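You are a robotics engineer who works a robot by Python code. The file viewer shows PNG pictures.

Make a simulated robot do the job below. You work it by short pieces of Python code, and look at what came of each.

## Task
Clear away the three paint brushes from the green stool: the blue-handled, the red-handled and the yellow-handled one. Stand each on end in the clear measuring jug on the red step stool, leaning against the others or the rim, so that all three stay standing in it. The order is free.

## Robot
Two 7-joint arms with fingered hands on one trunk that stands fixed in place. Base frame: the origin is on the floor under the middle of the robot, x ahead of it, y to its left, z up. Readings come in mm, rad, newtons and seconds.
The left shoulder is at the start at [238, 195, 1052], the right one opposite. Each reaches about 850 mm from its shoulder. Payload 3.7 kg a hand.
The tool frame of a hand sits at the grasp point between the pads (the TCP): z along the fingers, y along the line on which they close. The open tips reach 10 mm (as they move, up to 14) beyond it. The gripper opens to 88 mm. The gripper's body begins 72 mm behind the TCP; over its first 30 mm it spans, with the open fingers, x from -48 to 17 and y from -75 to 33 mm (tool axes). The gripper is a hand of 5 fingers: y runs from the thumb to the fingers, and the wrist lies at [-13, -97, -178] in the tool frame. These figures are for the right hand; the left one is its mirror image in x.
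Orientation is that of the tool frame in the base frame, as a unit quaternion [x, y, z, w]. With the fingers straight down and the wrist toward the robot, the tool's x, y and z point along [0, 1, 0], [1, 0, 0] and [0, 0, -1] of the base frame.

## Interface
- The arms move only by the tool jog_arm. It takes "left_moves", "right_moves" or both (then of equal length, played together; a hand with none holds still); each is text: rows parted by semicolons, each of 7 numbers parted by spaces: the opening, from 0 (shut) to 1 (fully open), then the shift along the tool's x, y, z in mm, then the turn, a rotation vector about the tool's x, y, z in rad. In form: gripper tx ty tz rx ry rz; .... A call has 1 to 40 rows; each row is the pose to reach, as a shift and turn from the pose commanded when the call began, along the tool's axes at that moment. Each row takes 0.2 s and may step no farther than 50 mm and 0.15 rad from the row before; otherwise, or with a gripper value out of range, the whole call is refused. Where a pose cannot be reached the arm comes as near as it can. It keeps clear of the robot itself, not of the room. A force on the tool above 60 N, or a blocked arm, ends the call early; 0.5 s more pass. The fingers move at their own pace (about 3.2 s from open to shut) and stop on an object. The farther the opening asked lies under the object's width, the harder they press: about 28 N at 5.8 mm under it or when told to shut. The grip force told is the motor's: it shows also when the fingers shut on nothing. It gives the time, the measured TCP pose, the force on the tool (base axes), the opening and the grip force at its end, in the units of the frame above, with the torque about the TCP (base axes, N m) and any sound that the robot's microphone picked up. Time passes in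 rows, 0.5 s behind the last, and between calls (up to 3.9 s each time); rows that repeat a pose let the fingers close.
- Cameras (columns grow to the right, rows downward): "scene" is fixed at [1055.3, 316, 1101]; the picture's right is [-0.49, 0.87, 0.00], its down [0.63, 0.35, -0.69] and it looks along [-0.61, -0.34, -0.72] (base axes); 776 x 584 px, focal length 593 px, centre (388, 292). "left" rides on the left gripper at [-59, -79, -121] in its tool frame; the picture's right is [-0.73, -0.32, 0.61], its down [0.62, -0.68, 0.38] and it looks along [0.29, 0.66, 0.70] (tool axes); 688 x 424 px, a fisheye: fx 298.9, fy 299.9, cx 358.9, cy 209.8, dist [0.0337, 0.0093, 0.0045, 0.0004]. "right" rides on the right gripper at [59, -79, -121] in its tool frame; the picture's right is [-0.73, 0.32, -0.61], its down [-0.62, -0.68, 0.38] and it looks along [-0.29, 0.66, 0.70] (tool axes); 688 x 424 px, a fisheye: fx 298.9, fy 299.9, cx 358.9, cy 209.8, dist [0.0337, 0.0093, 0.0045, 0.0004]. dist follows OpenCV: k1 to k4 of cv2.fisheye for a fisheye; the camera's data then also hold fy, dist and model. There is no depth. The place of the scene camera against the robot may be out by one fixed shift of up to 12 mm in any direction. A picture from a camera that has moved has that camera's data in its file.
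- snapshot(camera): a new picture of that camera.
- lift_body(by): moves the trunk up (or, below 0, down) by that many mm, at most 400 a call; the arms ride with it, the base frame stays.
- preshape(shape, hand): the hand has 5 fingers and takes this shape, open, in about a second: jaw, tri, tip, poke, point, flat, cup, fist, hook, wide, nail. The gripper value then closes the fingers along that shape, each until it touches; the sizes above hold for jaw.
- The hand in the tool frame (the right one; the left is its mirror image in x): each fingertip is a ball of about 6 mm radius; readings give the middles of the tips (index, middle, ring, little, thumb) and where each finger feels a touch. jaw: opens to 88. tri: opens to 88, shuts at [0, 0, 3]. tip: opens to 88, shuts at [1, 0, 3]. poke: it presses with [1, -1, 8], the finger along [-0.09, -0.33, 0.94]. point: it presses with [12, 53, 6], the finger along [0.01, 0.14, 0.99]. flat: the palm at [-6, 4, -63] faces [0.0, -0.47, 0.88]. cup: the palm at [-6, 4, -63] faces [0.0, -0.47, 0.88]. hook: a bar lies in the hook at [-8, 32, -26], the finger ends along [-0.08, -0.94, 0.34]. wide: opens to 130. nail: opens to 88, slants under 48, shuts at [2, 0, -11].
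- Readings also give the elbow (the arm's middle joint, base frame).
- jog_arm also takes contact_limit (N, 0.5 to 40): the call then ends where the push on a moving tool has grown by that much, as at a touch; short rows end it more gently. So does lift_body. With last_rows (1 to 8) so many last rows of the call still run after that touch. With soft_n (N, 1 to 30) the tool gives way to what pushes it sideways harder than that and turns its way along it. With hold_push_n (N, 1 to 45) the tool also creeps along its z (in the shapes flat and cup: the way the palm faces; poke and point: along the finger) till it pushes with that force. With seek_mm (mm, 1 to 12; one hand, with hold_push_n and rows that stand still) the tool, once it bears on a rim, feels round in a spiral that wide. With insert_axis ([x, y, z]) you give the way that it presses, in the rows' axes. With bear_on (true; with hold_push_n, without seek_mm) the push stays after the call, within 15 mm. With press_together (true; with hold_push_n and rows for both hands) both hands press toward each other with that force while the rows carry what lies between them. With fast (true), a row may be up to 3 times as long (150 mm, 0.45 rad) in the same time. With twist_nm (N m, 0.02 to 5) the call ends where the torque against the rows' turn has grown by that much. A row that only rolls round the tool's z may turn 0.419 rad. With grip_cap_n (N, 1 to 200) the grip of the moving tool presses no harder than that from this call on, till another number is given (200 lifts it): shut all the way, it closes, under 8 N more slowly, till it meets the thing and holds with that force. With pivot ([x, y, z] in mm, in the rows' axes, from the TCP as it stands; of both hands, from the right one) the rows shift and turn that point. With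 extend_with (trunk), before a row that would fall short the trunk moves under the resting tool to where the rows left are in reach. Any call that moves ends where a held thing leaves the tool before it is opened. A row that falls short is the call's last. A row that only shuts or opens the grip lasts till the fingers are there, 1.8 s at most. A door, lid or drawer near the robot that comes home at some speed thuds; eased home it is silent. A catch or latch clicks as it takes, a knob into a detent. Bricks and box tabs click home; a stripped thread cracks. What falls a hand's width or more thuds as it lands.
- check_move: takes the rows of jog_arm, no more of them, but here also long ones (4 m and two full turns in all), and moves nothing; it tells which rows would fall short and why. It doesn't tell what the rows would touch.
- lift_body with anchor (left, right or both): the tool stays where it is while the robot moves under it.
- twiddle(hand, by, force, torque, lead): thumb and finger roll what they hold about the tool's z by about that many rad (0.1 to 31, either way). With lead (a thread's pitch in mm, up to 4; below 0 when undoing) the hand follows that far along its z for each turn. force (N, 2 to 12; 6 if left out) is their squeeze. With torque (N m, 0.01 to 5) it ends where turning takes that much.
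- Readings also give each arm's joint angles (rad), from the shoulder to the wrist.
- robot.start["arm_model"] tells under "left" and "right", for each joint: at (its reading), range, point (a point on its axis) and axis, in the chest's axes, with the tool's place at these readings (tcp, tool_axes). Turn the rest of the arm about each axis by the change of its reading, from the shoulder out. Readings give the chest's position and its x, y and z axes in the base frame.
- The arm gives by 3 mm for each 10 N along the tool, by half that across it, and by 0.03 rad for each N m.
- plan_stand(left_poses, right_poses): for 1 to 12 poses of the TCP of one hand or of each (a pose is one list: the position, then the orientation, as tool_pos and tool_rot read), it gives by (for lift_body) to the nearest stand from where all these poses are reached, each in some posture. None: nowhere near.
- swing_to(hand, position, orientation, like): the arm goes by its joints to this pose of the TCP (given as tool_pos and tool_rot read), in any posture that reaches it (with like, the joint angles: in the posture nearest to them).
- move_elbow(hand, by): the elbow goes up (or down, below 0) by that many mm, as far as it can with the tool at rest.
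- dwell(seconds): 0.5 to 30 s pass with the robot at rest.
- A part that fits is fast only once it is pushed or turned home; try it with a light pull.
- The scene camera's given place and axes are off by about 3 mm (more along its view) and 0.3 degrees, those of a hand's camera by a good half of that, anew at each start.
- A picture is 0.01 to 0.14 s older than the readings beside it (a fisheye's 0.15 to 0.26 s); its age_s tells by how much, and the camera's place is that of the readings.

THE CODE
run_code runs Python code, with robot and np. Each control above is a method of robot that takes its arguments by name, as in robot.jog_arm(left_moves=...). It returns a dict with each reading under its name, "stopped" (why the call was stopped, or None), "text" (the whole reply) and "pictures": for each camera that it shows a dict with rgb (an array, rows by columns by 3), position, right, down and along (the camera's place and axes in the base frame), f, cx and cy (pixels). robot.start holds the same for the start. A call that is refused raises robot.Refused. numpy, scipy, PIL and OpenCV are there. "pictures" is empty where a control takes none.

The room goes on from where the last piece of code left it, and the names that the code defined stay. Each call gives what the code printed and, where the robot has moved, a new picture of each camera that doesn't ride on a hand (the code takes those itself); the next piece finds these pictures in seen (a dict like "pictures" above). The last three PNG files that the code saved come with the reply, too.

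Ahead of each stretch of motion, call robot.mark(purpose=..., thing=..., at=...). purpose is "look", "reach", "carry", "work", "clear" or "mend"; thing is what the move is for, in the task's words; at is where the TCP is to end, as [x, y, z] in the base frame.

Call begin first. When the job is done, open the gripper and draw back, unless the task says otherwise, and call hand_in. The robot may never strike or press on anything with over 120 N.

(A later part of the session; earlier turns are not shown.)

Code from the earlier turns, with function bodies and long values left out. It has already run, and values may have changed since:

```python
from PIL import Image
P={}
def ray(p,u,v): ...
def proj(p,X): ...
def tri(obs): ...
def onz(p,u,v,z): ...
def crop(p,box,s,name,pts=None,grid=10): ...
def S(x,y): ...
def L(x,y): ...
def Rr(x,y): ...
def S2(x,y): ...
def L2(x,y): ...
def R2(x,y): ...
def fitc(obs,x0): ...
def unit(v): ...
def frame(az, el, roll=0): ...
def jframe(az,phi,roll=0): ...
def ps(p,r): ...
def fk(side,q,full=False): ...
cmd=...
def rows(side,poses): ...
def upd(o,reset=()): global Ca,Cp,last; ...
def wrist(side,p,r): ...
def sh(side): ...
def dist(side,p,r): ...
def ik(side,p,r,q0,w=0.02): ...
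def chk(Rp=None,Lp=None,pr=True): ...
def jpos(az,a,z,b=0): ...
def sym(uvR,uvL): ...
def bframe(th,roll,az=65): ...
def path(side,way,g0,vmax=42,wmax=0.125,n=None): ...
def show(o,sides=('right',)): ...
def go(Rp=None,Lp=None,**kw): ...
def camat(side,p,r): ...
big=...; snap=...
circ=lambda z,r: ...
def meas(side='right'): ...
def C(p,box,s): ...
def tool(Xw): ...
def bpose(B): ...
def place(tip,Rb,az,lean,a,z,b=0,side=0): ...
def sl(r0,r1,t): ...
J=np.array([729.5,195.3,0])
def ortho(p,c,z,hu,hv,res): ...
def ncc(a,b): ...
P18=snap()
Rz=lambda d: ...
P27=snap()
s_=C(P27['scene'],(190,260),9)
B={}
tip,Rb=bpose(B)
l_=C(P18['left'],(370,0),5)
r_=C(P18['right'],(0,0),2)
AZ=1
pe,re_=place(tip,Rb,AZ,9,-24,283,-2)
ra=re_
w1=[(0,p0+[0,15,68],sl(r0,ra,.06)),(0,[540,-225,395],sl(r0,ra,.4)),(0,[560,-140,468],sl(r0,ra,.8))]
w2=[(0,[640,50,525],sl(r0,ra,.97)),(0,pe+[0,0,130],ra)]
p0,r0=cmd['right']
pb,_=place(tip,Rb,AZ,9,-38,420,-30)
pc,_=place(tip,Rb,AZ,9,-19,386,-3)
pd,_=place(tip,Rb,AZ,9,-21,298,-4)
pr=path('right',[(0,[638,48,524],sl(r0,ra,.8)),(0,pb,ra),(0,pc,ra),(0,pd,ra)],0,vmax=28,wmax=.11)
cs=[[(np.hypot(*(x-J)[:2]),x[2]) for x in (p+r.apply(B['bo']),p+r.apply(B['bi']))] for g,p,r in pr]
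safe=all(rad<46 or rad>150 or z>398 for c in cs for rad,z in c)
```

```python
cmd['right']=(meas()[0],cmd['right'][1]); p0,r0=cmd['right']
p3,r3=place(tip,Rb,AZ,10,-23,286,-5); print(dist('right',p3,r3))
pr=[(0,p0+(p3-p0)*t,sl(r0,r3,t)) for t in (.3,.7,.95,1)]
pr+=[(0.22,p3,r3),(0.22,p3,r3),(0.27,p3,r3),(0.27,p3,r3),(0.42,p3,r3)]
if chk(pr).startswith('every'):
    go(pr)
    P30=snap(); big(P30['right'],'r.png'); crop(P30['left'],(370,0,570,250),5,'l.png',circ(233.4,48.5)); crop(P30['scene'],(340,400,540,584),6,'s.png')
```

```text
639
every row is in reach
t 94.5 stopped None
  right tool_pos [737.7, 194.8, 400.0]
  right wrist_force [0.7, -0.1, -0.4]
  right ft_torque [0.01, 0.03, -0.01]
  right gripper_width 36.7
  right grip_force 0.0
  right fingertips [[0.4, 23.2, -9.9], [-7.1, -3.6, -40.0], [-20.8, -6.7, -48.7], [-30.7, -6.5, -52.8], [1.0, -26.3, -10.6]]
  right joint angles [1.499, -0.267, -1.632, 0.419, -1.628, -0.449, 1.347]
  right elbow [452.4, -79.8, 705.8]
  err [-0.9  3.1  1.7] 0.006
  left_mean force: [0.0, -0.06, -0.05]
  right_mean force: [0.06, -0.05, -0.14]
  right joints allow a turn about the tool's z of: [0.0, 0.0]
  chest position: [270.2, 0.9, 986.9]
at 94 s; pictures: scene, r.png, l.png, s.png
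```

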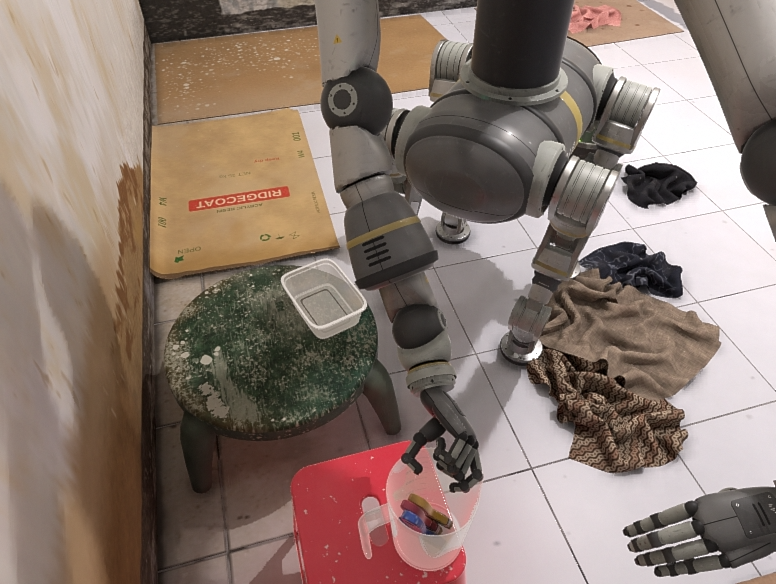

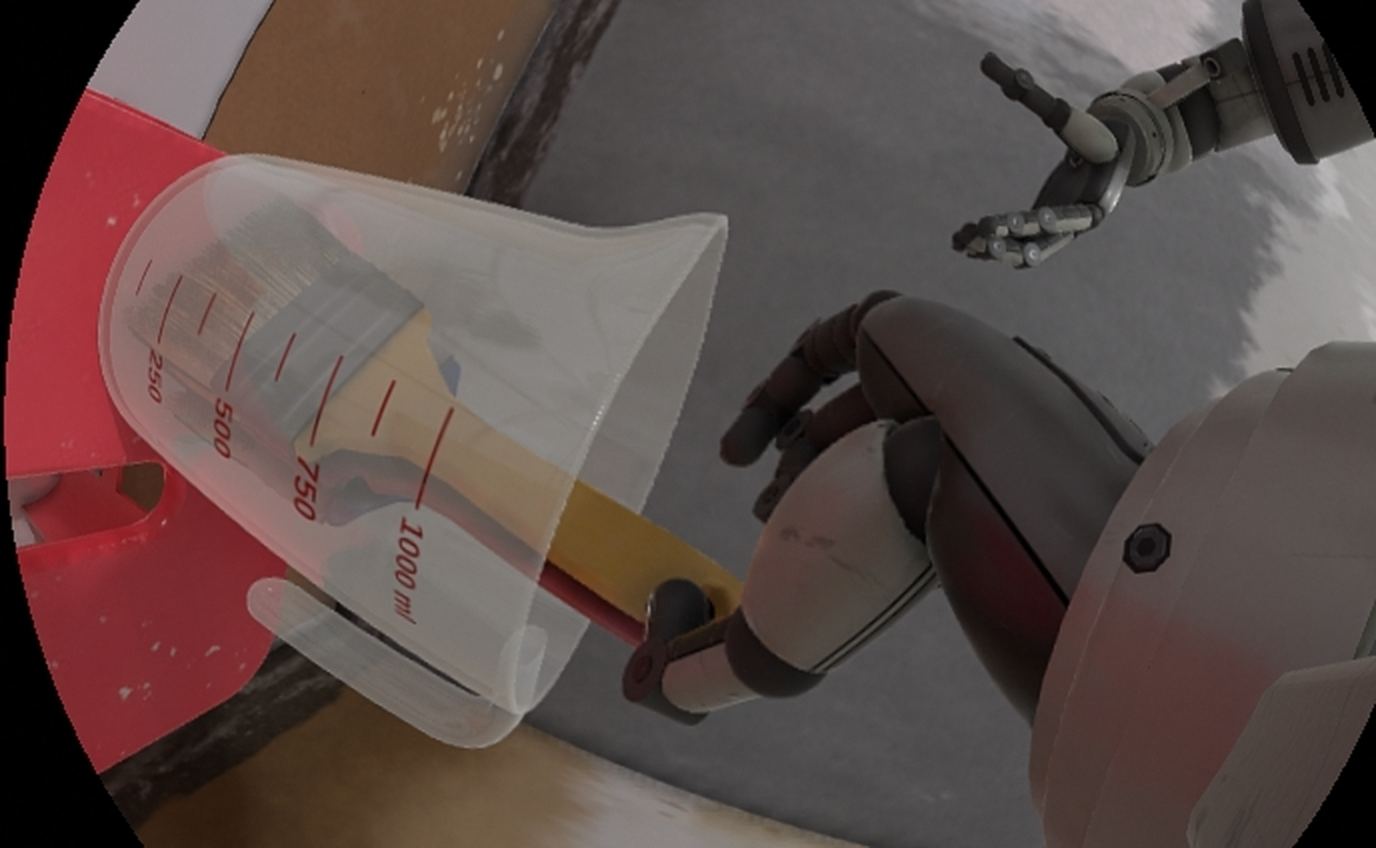

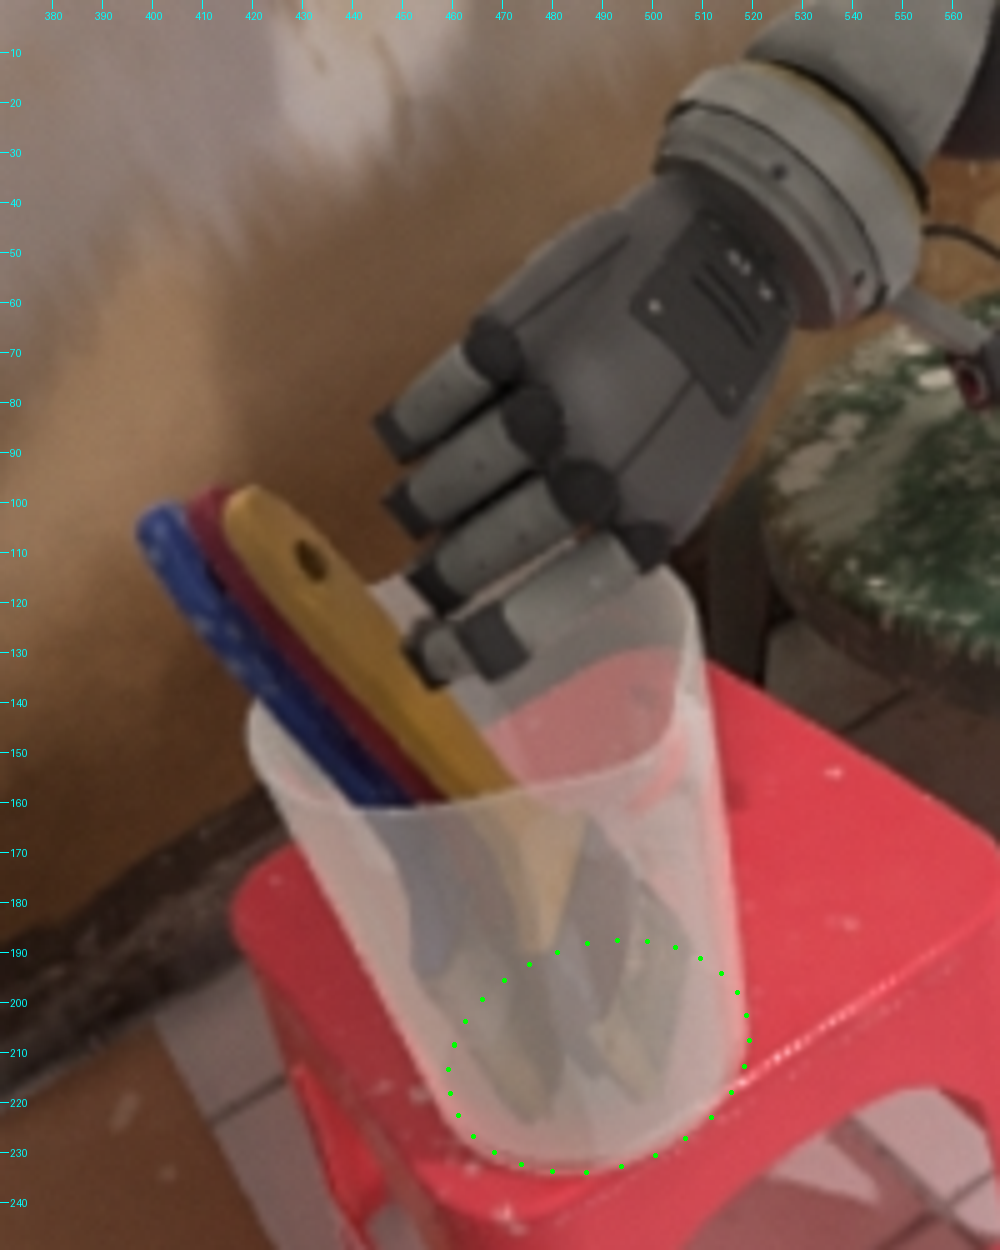

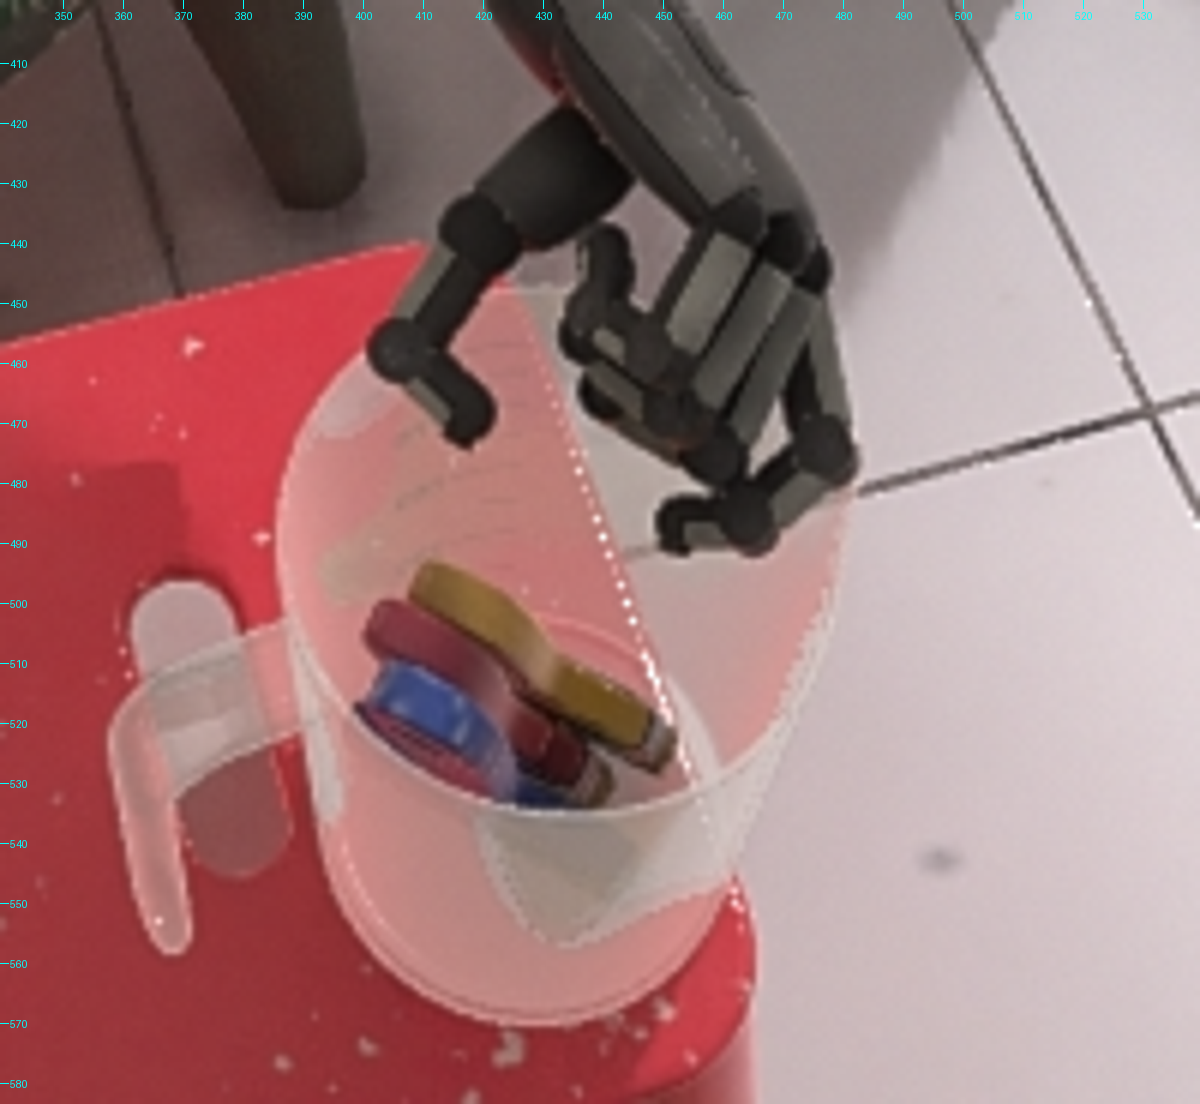

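```python
p0,r0=cmd['right']; pend=np.array([590,10,560.])
pr=path('right',[(0.42,p0+[-25,-15,55],r0),(1,pend,sl(r0,frame(90,0),.25))],0.42,vmax=30)
if chk(pr).startswith('every'):
    robot.mark(purpose='clear',thing='paint brushes in the measuring jug',at=list(pend))
    go(pr)
P31=snap(); big(P31['right'],'r.png'); crop(P31['left'],(370,40,688,340),4,'l.png',circ(233.4,48.5))
l_=C(P30['left'],(370,0),5); s_=C(P30['scene'],(340,400),6)
for n,a,b,foot in [('blue',(158,510),(418,695),(10,-4)),('red',(208,494),(410,630),(-7,-10)),('yellow',(246,494),(458,595),(-24,-3))]:
    x,e=tri([l_(*a),s_(*b)]); d=x-J-[*foot,239]; print(n,x,e,'lean',np.degrees(np.arctan2(np.hypot(*d[:2]),d[2])).round(),np.linalg.norm(d).round())
Image.fromarray(np.hstack([P['scene']['rgb'][230:,150:500],P31['scene']['rgb'][230:,150:500]])).resize((1400,708)).save('s.png')
```

```text
every row is in reach
t 97.5 stopped None
  right tool_pos [586.7, 10.7, 560.8]
  right wrist_force [-0.2, -0.9, 0.1]
  right ft_torque [-0.02, 0.01, -0.02]
  right gripper_width 79.0
  right grip_force 0.1
  right fingertips [[0.2, 46.2, 3.4], [-7.1, -3.6, -40.0], [-21.7, -6.3, -45.8], [-31.1, -7.0, -51.6], [0.4, -50.3, 0.7]]
  right joint angles [1.194, 0.588, -1.379, 2.122, -0.693, -0.995, 0.316]
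  right elbow [363.8, -356.1, 688.2]
  err [-3.3  0.7  0.8] 0.006
  right joints allow a turn about the tool's z of: [1.047, -3.665]
  chest position: [270.2, 0.9, 986.6]
blue [794.8 197.6 438.3] [0.3, 0.3] lean 16.0 207.0
red [783.7 190.  436.4] [0.5, 0.5] lean 17.0 207.0
yellow [771.9 194.2 435.6] [0.3, 0.3] lean 19.0 208.0
at 98 s; pictures: scene, r.png, l.png, s.png
```

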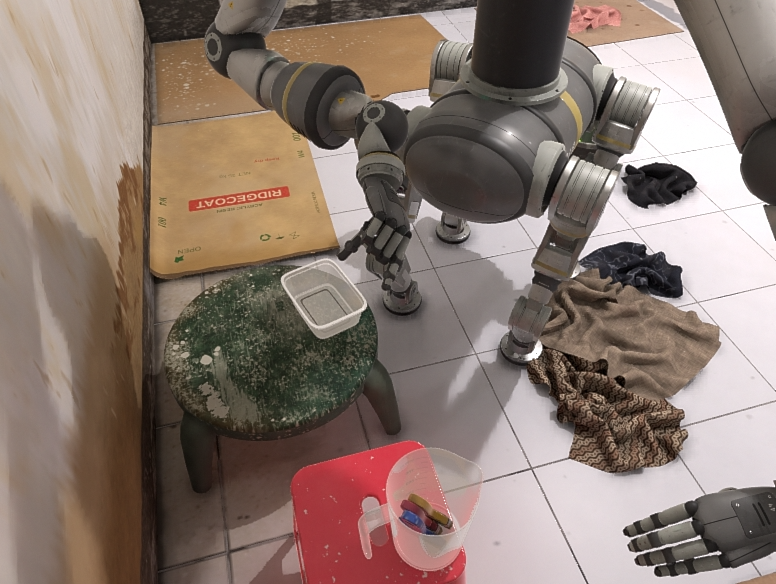

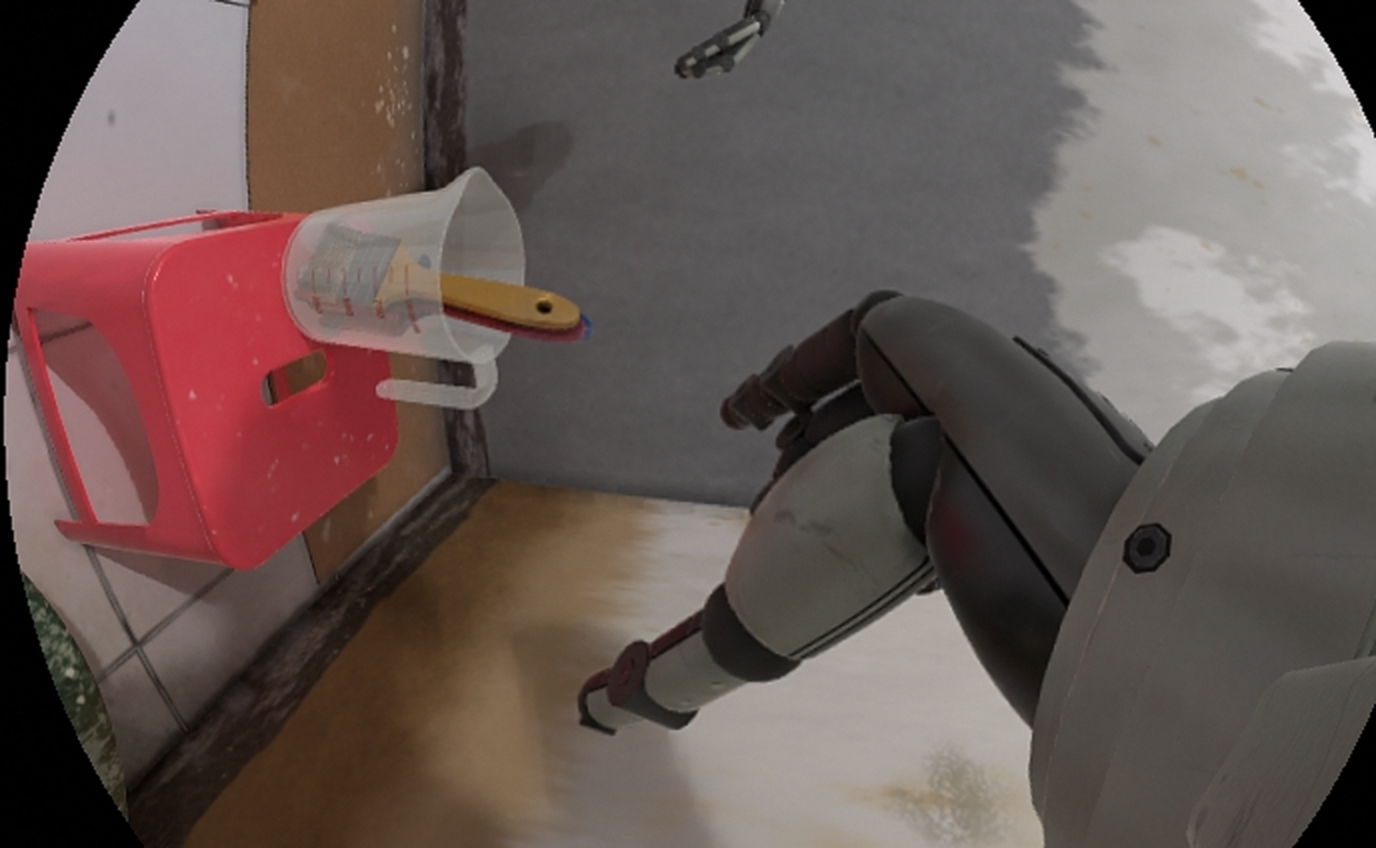

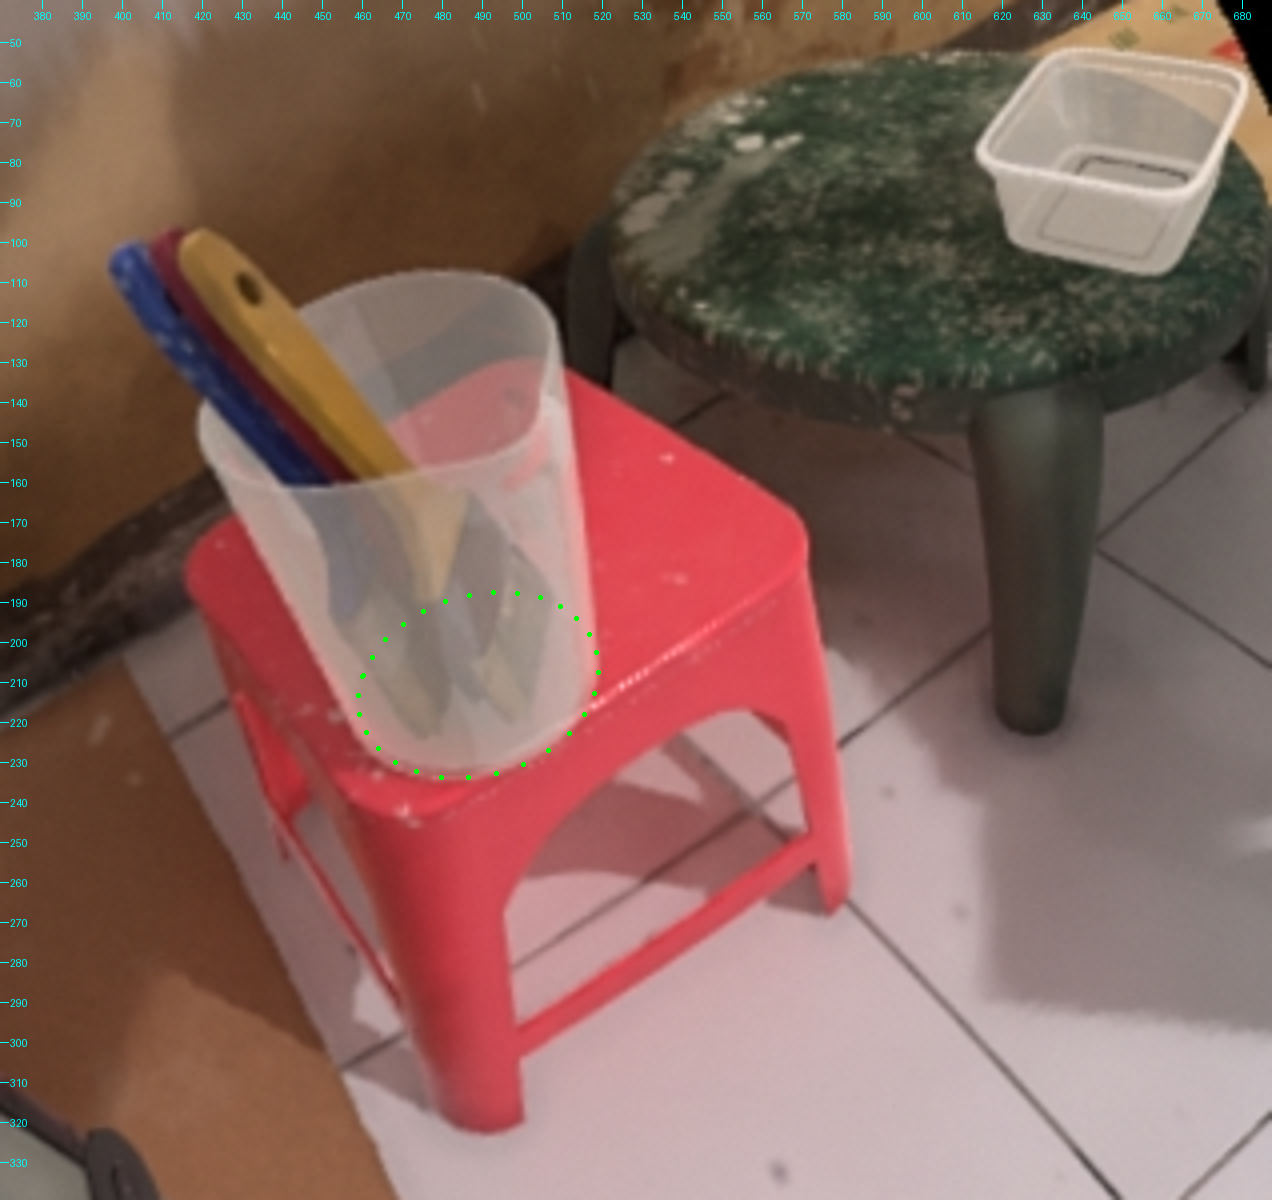

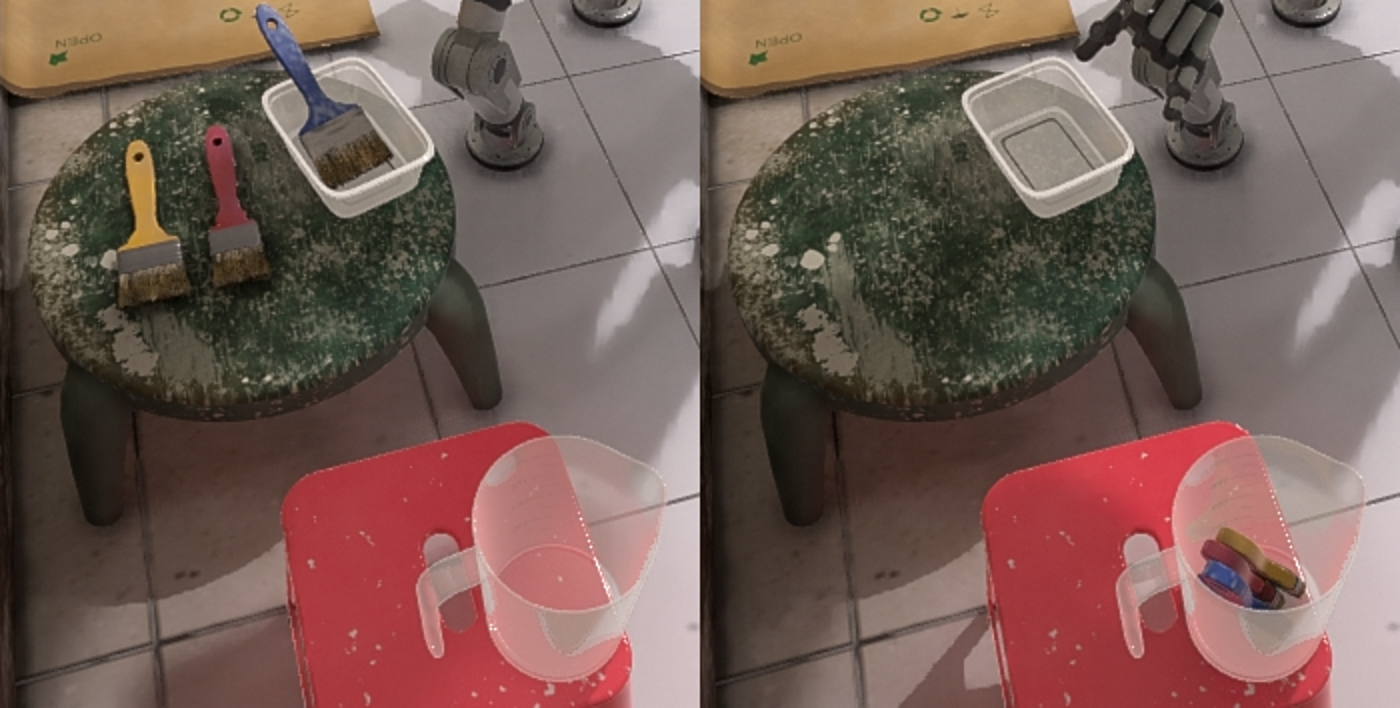

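Request:
hand_in()

```text
Handed in.
```

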